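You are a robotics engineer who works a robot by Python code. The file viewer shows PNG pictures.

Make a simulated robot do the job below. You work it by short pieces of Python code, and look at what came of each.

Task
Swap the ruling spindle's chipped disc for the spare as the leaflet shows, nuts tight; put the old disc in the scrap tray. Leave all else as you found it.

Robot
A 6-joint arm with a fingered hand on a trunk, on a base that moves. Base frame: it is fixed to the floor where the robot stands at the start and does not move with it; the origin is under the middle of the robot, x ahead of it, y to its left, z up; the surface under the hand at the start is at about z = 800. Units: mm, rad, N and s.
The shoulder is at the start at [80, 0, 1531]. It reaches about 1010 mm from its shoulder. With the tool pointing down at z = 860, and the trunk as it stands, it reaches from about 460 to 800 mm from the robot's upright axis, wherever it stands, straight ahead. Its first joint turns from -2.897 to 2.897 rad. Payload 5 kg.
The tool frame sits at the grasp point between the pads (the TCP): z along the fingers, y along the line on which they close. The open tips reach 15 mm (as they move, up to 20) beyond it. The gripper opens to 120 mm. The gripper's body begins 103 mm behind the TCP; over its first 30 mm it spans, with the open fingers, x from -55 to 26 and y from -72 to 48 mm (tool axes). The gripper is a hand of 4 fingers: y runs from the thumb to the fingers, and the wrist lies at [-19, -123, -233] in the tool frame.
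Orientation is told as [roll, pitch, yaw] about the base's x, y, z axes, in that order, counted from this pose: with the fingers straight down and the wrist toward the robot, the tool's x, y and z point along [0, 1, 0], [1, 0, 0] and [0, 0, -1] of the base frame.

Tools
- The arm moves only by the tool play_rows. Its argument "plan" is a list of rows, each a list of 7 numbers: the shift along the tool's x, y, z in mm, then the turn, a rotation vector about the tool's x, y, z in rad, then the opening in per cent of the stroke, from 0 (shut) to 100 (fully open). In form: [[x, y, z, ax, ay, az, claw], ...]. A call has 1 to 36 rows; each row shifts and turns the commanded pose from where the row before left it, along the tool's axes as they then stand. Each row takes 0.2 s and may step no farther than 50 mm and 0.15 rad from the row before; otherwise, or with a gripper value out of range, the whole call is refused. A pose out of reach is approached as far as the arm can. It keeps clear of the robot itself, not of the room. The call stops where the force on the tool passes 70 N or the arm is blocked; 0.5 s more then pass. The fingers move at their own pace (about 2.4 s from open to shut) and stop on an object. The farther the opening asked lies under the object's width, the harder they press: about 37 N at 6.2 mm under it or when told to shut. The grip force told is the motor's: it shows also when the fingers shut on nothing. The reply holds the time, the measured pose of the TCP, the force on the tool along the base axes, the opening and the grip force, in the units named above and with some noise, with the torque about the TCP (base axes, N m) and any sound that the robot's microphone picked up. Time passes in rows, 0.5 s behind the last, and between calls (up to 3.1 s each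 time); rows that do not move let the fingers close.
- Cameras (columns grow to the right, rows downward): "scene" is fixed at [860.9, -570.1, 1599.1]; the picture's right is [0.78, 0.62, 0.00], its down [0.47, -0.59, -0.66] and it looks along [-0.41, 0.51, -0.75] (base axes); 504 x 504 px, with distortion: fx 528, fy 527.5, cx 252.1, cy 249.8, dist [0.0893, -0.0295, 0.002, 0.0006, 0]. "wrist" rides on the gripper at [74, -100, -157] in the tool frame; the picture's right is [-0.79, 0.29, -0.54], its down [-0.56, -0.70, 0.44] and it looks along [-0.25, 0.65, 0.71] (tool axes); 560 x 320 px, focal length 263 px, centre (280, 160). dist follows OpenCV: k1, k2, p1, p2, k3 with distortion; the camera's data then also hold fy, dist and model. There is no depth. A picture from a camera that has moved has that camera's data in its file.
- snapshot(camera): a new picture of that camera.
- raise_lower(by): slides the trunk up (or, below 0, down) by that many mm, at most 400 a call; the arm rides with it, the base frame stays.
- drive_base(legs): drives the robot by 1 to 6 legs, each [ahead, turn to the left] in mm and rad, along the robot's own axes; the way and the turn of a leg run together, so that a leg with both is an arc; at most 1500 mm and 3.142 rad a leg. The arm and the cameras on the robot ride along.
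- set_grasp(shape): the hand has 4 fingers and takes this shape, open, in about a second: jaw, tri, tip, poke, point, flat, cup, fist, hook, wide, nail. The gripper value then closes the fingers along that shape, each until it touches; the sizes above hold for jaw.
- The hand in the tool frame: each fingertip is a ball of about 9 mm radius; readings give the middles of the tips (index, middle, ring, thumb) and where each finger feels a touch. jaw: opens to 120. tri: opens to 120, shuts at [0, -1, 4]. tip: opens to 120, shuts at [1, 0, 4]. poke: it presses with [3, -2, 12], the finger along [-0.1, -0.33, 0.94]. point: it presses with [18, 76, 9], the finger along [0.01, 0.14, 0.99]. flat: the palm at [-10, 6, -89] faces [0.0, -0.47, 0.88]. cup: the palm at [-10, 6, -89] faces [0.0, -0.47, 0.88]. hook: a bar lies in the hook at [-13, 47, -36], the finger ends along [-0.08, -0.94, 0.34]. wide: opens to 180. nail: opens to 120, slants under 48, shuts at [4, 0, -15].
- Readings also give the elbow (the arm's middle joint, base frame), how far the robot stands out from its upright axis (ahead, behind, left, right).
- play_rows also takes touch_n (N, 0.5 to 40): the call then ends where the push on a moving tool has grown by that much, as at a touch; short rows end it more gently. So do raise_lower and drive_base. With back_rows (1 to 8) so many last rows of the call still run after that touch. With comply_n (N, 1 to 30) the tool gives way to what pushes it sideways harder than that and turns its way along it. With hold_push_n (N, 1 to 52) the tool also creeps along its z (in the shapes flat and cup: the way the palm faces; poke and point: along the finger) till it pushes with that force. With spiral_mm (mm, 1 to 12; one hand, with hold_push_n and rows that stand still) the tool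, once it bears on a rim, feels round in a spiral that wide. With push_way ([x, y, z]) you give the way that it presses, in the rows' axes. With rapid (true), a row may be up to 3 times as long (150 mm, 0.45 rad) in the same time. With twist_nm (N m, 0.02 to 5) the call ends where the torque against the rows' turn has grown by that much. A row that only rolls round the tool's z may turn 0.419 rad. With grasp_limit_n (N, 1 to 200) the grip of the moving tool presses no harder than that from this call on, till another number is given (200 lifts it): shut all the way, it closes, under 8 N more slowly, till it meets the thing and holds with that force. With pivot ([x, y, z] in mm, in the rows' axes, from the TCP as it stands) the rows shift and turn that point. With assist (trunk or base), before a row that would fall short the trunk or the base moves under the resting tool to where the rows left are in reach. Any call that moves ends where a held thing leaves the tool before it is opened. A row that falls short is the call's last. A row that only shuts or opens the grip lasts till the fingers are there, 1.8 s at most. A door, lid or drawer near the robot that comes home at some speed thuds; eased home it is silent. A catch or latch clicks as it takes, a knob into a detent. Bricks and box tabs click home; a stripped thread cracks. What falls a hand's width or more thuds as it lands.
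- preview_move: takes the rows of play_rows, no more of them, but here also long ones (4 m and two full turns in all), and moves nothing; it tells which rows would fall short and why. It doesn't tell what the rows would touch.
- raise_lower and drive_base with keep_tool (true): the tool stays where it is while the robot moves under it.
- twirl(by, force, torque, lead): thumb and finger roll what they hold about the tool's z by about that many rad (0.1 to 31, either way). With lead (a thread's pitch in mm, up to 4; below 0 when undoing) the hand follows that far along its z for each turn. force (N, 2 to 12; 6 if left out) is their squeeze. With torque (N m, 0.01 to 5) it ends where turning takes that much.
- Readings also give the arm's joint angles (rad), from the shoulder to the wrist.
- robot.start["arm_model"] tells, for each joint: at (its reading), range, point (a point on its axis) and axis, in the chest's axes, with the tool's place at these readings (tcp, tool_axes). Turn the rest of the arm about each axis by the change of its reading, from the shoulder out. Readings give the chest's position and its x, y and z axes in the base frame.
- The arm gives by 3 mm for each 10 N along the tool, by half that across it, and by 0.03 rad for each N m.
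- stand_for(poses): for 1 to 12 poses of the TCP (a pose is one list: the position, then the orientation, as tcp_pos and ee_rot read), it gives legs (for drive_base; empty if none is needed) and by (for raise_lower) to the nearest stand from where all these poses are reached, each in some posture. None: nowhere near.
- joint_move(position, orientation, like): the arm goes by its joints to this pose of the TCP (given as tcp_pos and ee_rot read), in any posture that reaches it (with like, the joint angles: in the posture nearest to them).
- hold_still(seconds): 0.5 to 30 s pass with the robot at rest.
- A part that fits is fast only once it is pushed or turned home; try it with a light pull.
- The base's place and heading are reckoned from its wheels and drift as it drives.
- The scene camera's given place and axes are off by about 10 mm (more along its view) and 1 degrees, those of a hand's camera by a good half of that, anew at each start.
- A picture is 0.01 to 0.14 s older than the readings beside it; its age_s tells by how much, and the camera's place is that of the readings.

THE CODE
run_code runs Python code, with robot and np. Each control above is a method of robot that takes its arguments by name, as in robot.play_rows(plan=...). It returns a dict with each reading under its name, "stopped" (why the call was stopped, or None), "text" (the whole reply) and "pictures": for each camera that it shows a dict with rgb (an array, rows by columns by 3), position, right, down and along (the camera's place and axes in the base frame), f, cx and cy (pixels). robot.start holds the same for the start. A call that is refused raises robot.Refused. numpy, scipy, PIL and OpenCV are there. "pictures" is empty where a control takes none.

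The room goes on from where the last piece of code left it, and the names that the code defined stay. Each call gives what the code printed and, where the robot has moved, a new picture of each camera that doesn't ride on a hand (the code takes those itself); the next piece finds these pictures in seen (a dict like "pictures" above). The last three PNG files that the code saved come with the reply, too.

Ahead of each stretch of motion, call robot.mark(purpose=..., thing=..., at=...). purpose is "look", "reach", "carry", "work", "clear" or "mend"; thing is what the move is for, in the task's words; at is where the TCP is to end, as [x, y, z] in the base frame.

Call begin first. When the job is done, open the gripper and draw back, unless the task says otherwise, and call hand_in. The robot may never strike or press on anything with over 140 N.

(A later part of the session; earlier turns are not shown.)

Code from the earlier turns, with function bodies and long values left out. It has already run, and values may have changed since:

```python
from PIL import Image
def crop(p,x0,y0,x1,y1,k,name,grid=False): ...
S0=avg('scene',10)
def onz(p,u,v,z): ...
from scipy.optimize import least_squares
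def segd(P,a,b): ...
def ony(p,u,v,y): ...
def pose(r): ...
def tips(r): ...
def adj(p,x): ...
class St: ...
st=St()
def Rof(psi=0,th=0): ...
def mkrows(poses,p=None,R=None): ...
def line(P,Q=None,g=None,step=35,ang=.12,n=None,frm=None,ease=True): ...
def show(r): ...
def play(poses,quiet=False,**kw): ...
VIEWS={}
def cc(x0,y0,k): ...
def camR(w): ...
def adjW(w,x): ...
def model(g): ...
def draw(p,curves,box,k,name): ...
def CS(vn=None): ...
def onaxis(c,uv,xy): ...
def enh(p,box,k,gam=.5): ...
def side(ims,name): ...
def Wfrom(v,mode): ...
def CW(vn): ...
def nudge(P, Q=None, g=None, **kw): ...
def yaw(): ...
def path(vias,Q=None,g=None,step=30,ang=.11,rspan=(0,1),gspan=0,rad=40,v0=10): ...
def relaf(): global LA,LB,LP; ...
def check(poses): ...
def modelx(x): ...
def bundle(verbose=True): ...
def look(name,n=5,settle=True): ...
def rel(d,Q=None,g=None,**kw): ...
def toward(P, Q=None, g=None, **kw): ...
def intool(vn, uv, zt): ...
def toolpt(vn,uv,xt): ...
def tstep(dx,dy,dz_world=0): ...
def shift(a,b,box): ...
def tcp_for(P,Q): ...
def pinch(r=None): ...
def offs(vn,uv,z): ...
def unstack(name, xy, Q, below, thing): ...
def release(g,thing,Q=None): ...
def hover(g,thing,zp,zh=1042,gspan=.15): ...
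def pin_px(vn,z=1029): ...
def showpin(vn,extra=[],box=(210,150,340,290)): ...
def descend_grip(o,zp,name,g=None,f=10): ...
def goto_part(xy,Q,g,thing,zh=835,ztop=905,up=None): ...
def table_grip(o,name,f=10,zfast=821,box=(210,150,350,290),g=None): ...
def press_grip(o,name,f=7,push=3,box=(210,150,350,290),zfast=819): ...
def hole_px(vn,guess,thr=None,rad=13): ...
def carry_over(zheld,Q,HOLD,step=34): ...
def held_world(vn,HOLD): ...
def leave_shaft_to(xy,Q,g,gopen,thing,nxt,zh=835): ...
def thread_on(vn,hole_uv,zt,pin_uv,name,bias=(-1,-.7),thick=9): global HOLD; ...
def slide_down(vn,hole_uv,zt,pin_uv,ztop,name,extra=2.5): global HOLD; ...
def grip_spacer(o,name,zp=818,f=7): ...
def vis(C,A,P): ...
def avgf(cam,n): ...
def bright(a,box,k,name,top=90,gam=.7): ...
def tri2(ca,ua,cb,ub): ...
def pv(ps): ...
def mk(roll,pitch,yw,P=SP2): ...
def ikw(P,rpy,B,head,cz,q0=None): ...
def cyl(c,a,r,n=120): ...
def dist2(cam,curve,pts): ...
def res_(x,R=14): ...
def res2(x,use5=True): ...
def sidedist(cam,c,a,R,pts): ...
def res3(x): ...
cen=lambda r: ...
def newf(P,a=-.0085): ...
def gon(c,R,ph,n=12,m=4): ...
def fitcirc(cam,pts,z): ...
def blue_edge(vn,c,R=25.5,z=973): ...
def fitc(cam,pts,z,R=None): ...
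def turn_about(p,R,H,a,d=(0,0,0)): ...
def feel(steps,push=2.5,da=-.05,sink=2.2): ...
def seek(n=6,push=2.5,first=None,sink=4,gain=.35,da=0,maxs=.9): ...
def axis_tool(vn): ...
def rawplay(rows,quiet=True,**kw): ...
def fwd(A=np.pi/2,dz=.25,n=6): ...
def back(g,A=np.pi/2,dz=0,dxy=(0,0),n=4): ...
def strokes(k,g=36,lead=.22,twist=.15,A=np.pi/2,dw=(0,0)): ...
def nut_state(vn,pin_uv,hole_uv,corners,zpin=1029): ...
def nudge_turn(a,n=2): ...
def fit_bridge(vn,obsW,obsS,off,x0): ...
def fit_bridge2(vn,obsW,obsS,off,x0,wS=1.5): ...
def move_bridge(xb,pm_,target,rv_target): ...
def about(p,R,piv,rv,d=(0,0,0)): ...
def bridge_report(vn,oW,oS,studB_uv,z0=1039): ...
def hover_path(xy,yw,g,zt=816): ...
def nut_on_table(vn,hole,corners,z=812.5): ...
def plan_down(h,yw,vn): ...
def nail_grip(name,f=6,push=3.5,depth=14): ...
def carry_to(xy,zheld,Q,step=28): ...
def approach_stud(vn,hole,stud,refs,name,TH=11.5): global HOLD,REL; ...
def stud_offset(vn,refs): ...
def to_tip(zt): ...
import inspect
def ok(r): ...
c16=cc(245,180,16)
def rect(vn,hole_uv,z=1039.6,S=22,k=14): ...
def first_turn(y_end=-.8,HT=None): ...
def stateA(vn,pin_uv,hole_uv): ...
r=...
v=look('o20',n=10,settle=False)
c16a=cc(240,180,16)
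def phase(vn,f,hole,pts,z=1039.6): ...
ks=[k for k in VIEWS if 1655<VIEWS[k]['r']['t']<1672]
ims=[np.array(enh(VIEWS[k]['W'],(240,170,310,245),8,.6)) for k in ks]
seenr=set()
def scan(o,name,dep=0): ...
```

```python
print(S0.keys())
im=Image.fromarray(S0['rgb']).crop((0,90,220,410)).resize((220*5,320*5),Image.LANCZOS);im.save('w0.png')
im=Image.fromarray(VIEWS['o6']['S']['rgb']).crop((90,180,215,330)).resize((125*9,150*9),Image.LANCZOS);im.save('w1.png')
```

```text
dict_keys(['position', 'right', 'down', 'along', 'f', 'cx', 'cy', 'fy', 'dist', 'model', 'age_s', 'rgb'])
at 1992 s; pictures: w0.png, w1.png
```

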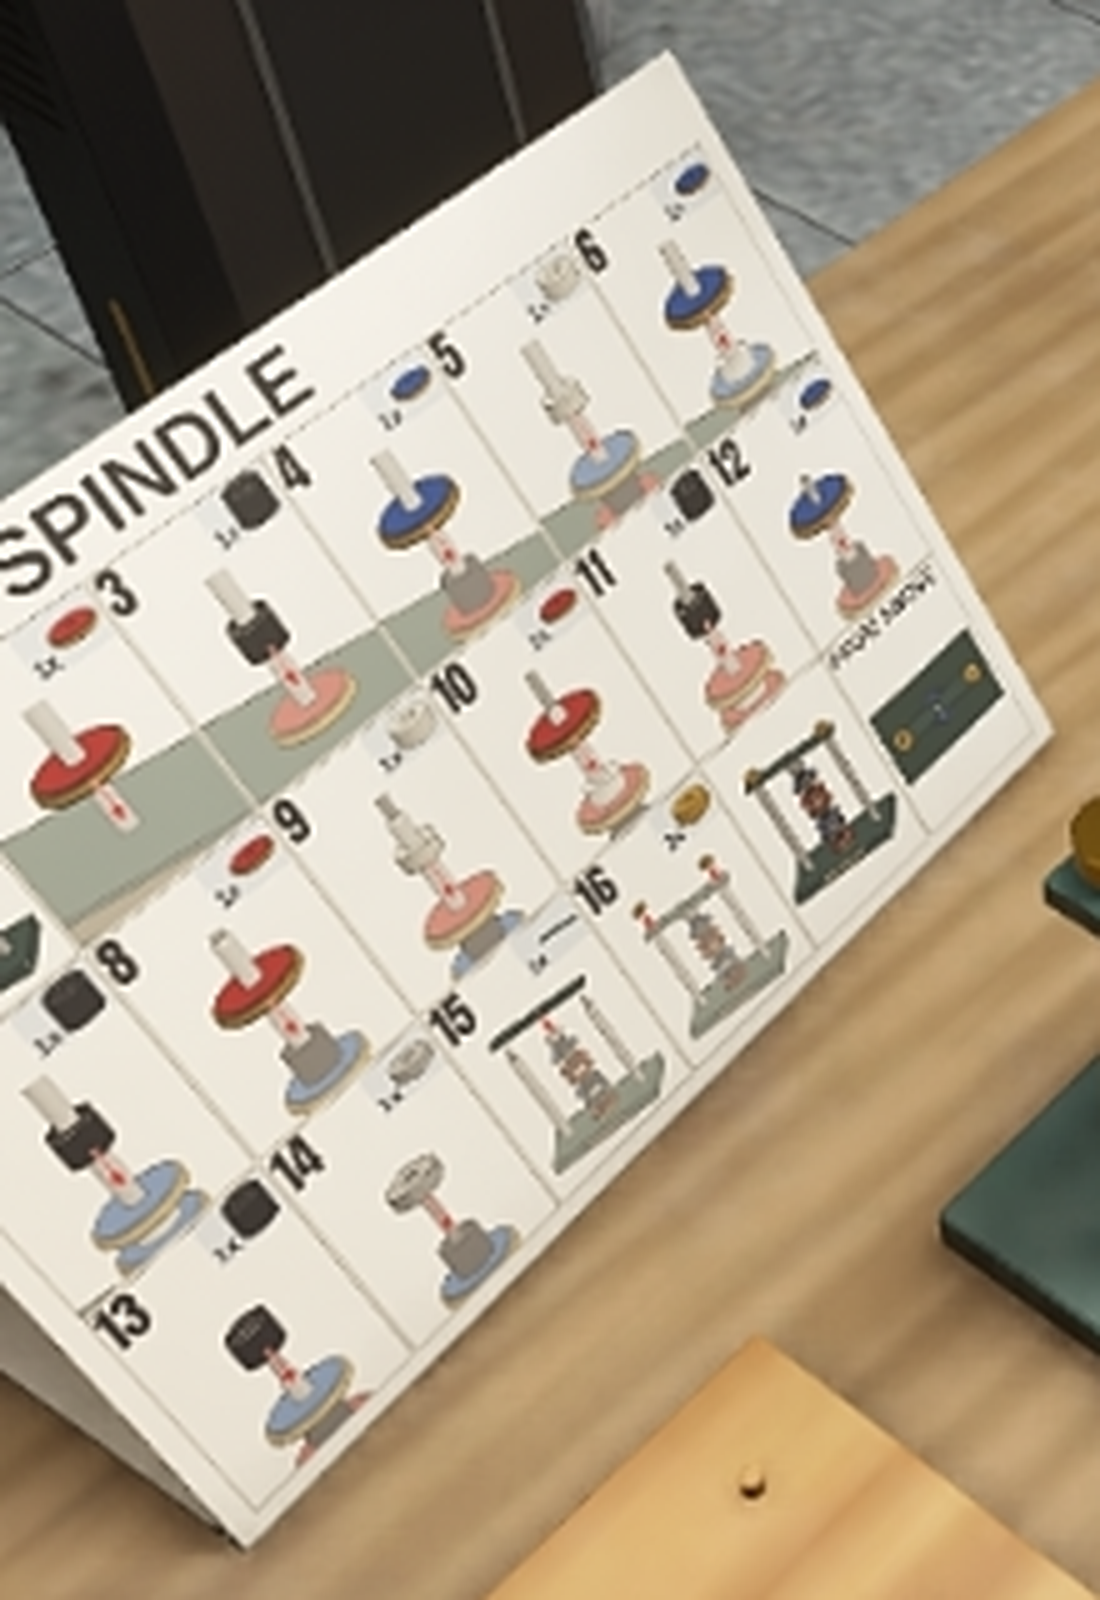

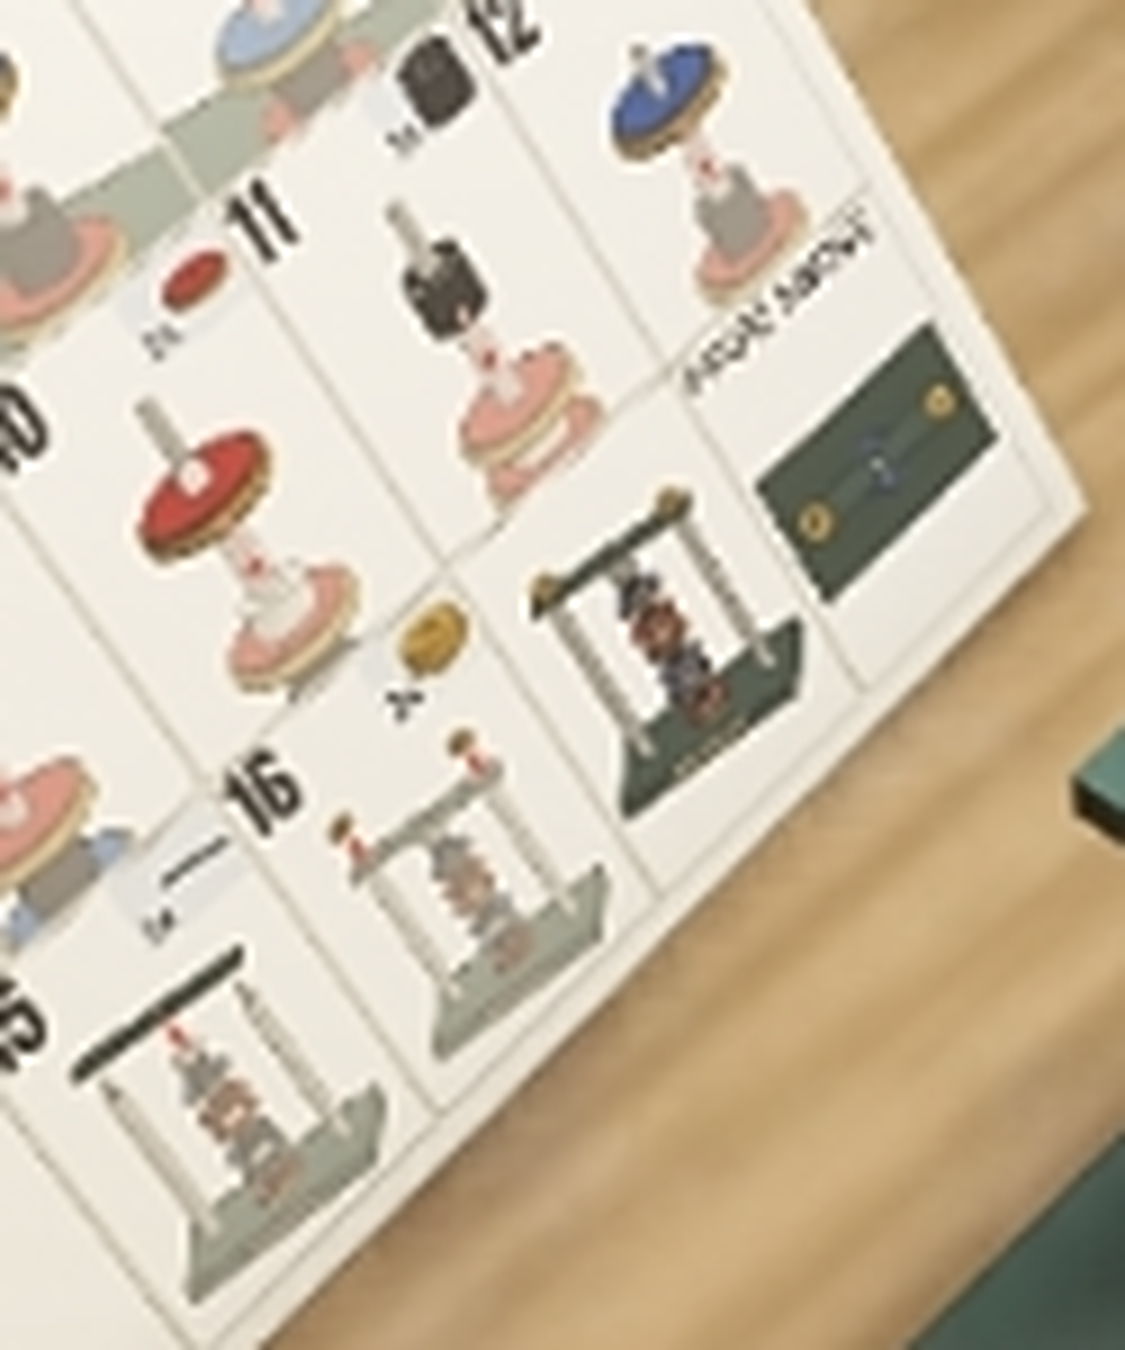

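```python
robot.mark(purpose='clear',thing='second bridge nut',at=[490,-190,1160])
play([(st.p+[0,0,.3],st.R,36)]*2,quiet=True)
v=look('o21',n=10,settle=False);crop(v['W'],240,180,300,240,16,'w0.png',True)
Q=Rof(-.6,0)
ps=path([[st.p[0],st.p[1],1125],[490,-190,1160]],Q,100,step=25,rspan=(.35,1),gspan=.2,rad=[45],v0=8)
if check(ps):
    play(ps)
    v=look('fin',n=12,settle=False)
    a=np.array(Image.fromarray(S0['rgb']).crop((170,165,345,390)).resize((175*5,225*5),Image.BICUBIC));b=np.array(Image.fromarray(v['S']['rgb']).crop((170,165,345,390)).resize((175*5,225*5),Image.BICUBIC))
    Image.fromarray(np.hstack([a,b])).save('w1.png')
    Image.fromarray(np.hstack([S0['rgb'],v['S']['rgb']])).resize((2016,1008),Image.BICUBIC).save('w2.png')
```

```text
9 rows; leaflet clearance 174 ik 0.0 every row is in reach
stop: None | tcp [487.3, -190.3, 1159.0] [-0.001, -0.001, -0.603] F [-0.3, -0.4, -0.5] T [-0.01, 0.02, 0.01] w 113.2 gf 0.0 tips [-0.3, 67.6, 3.8] [0.6, -69.8, 1.9] chest [-224.7, 3.6, 1539.9]
   > joints allow a turn about the tool's z of: [1.222, -2.269]
   meas-cmd [-2.7 -0.3 -1. ] [-1.39 -0.26 -3.  ]
at 1998 s; pictures: scene, w0.png, w1.png
```

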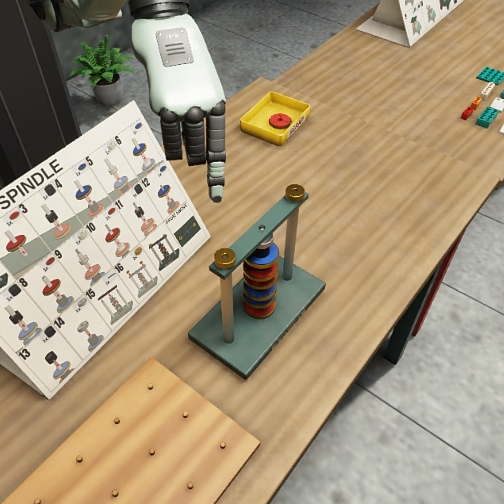

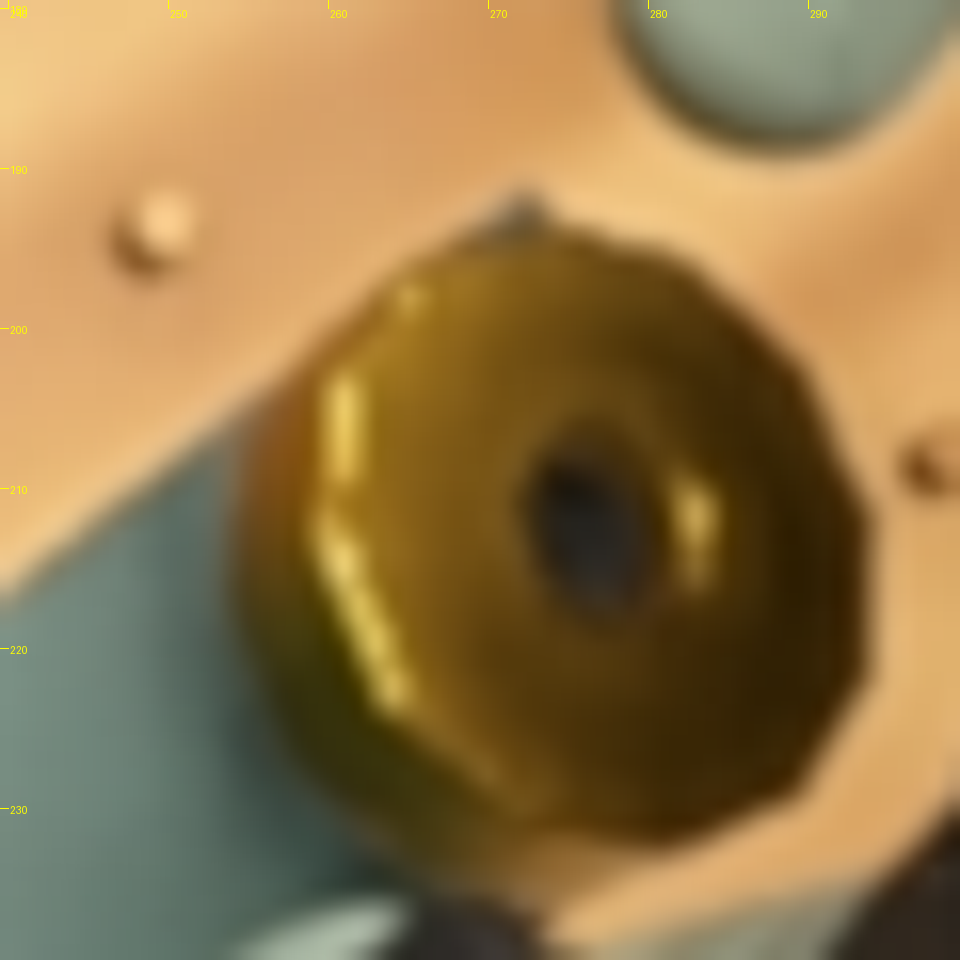

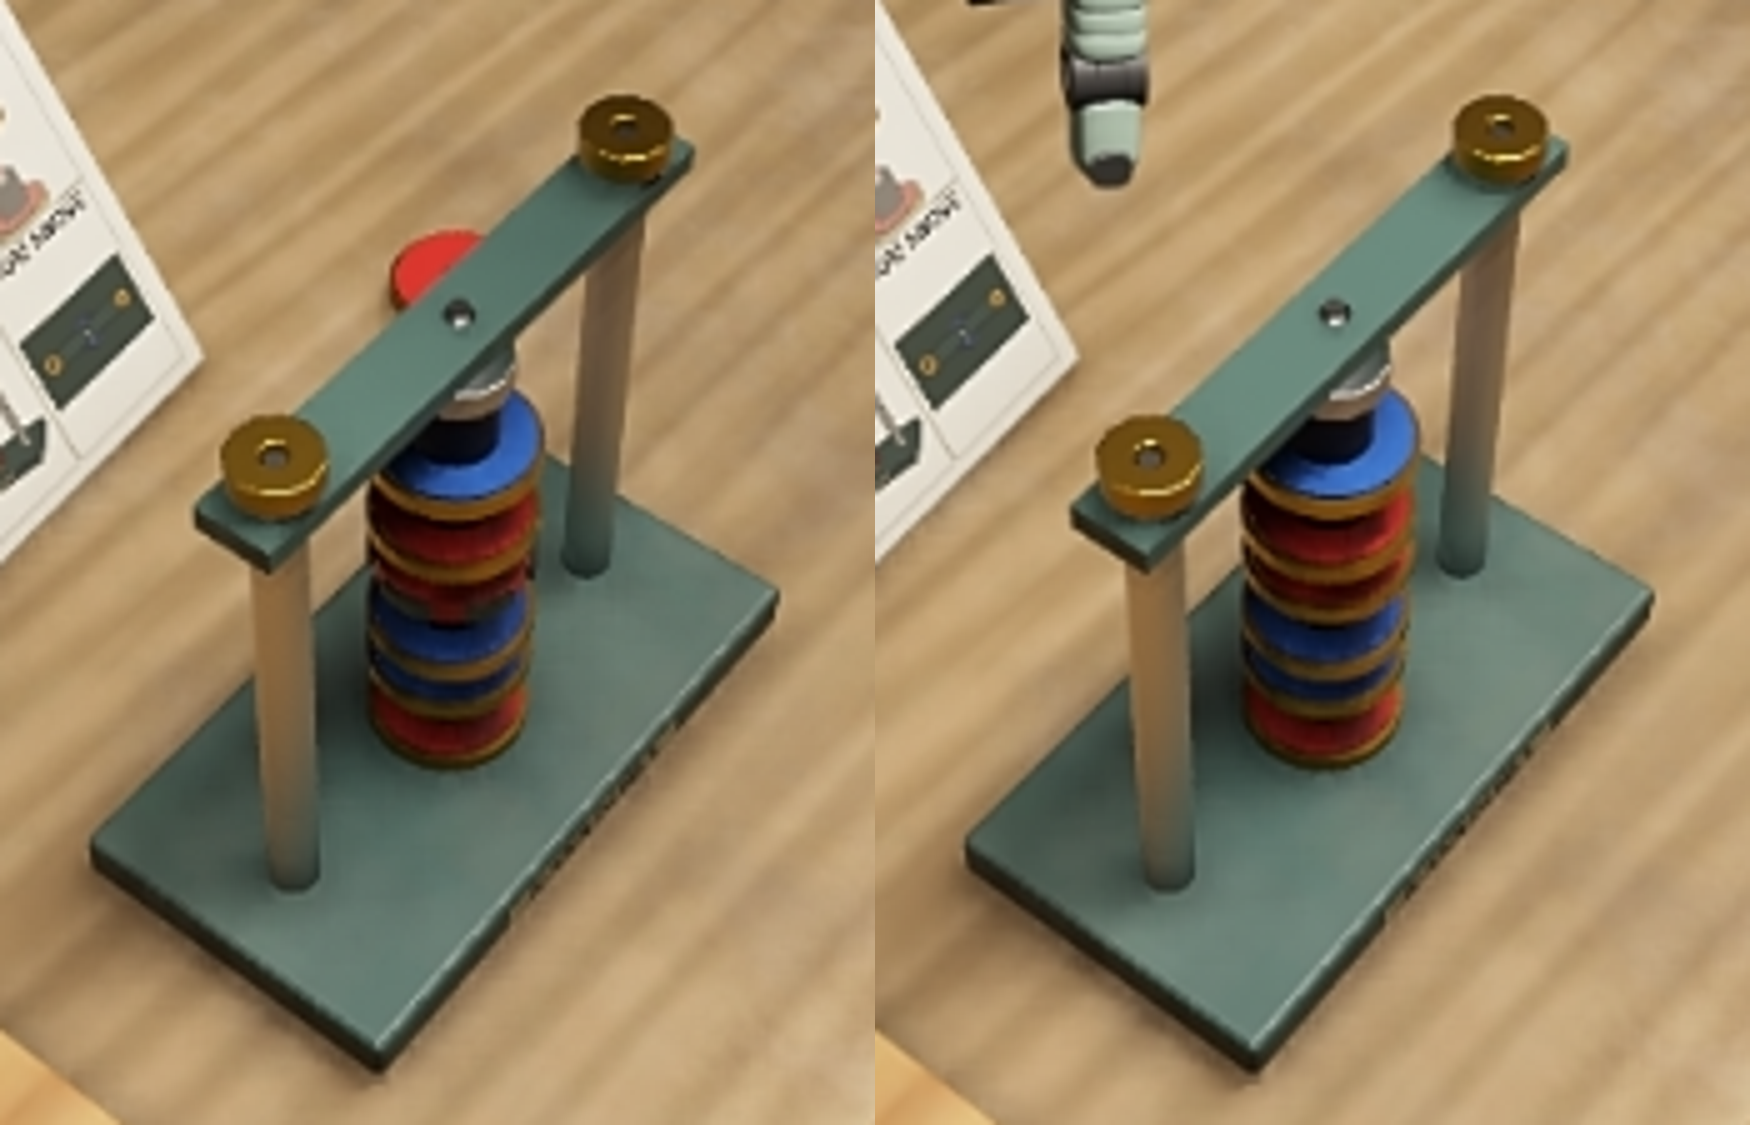

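```python
v=VIEWS['fin']
Image.fromarray(np.hstack([S0['rgb'],v['S']['rgb']])).resize((1512,756),Image.BICUBIC).save('w0.png')
d=np.abs(v['S']['rgb'].astype(float)-S0['rgb']).max(2);Image.fromarray(np.clip(d*3,0,255).astype(np.uint8)).resize((1008,1008)).save('w1.png')
crop(v['S'],230,80,325,155,9,'w2.png')
```

```text
at 1998 s; pictures: w0.png, w1.png, w2.png
```

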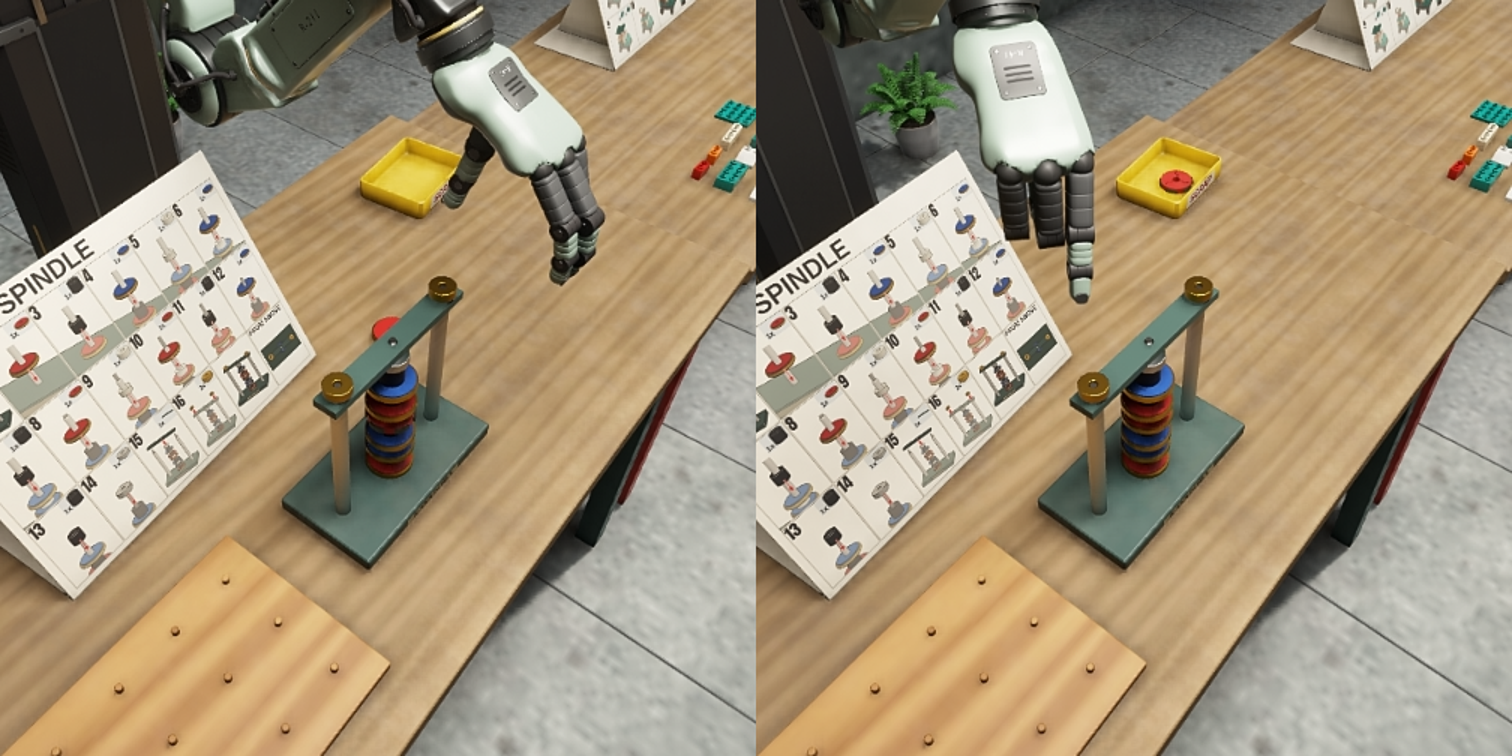

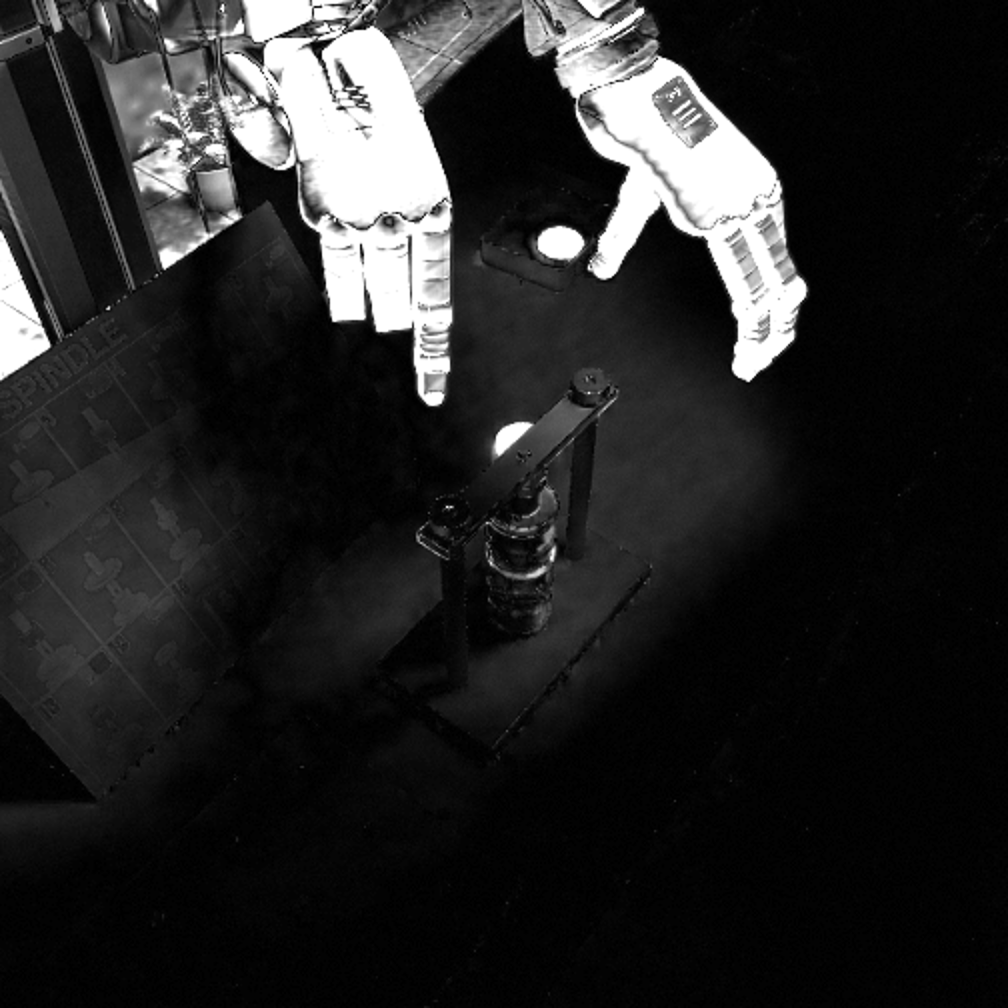

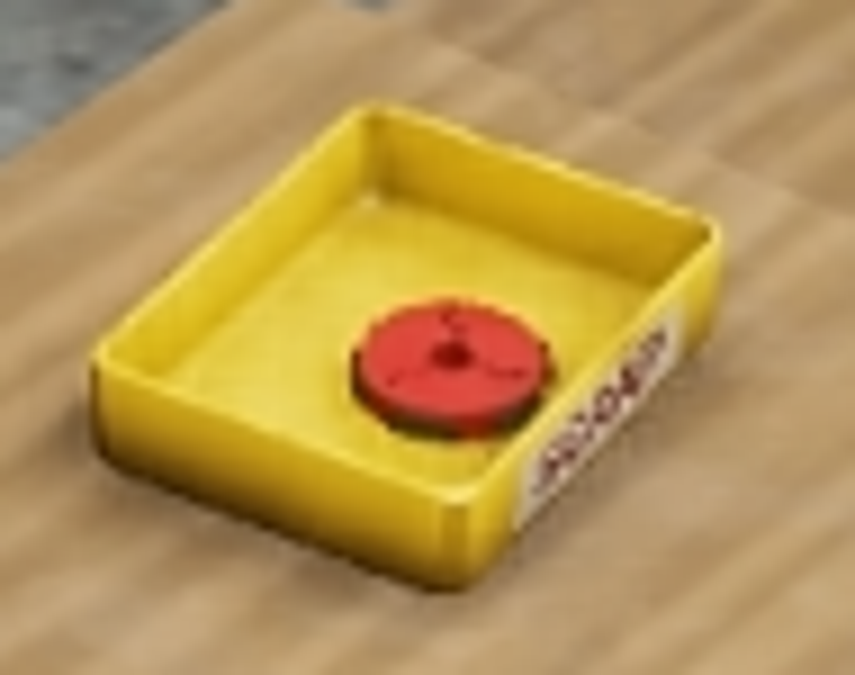

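Request:
hand_in()

```text
Handed in.
```

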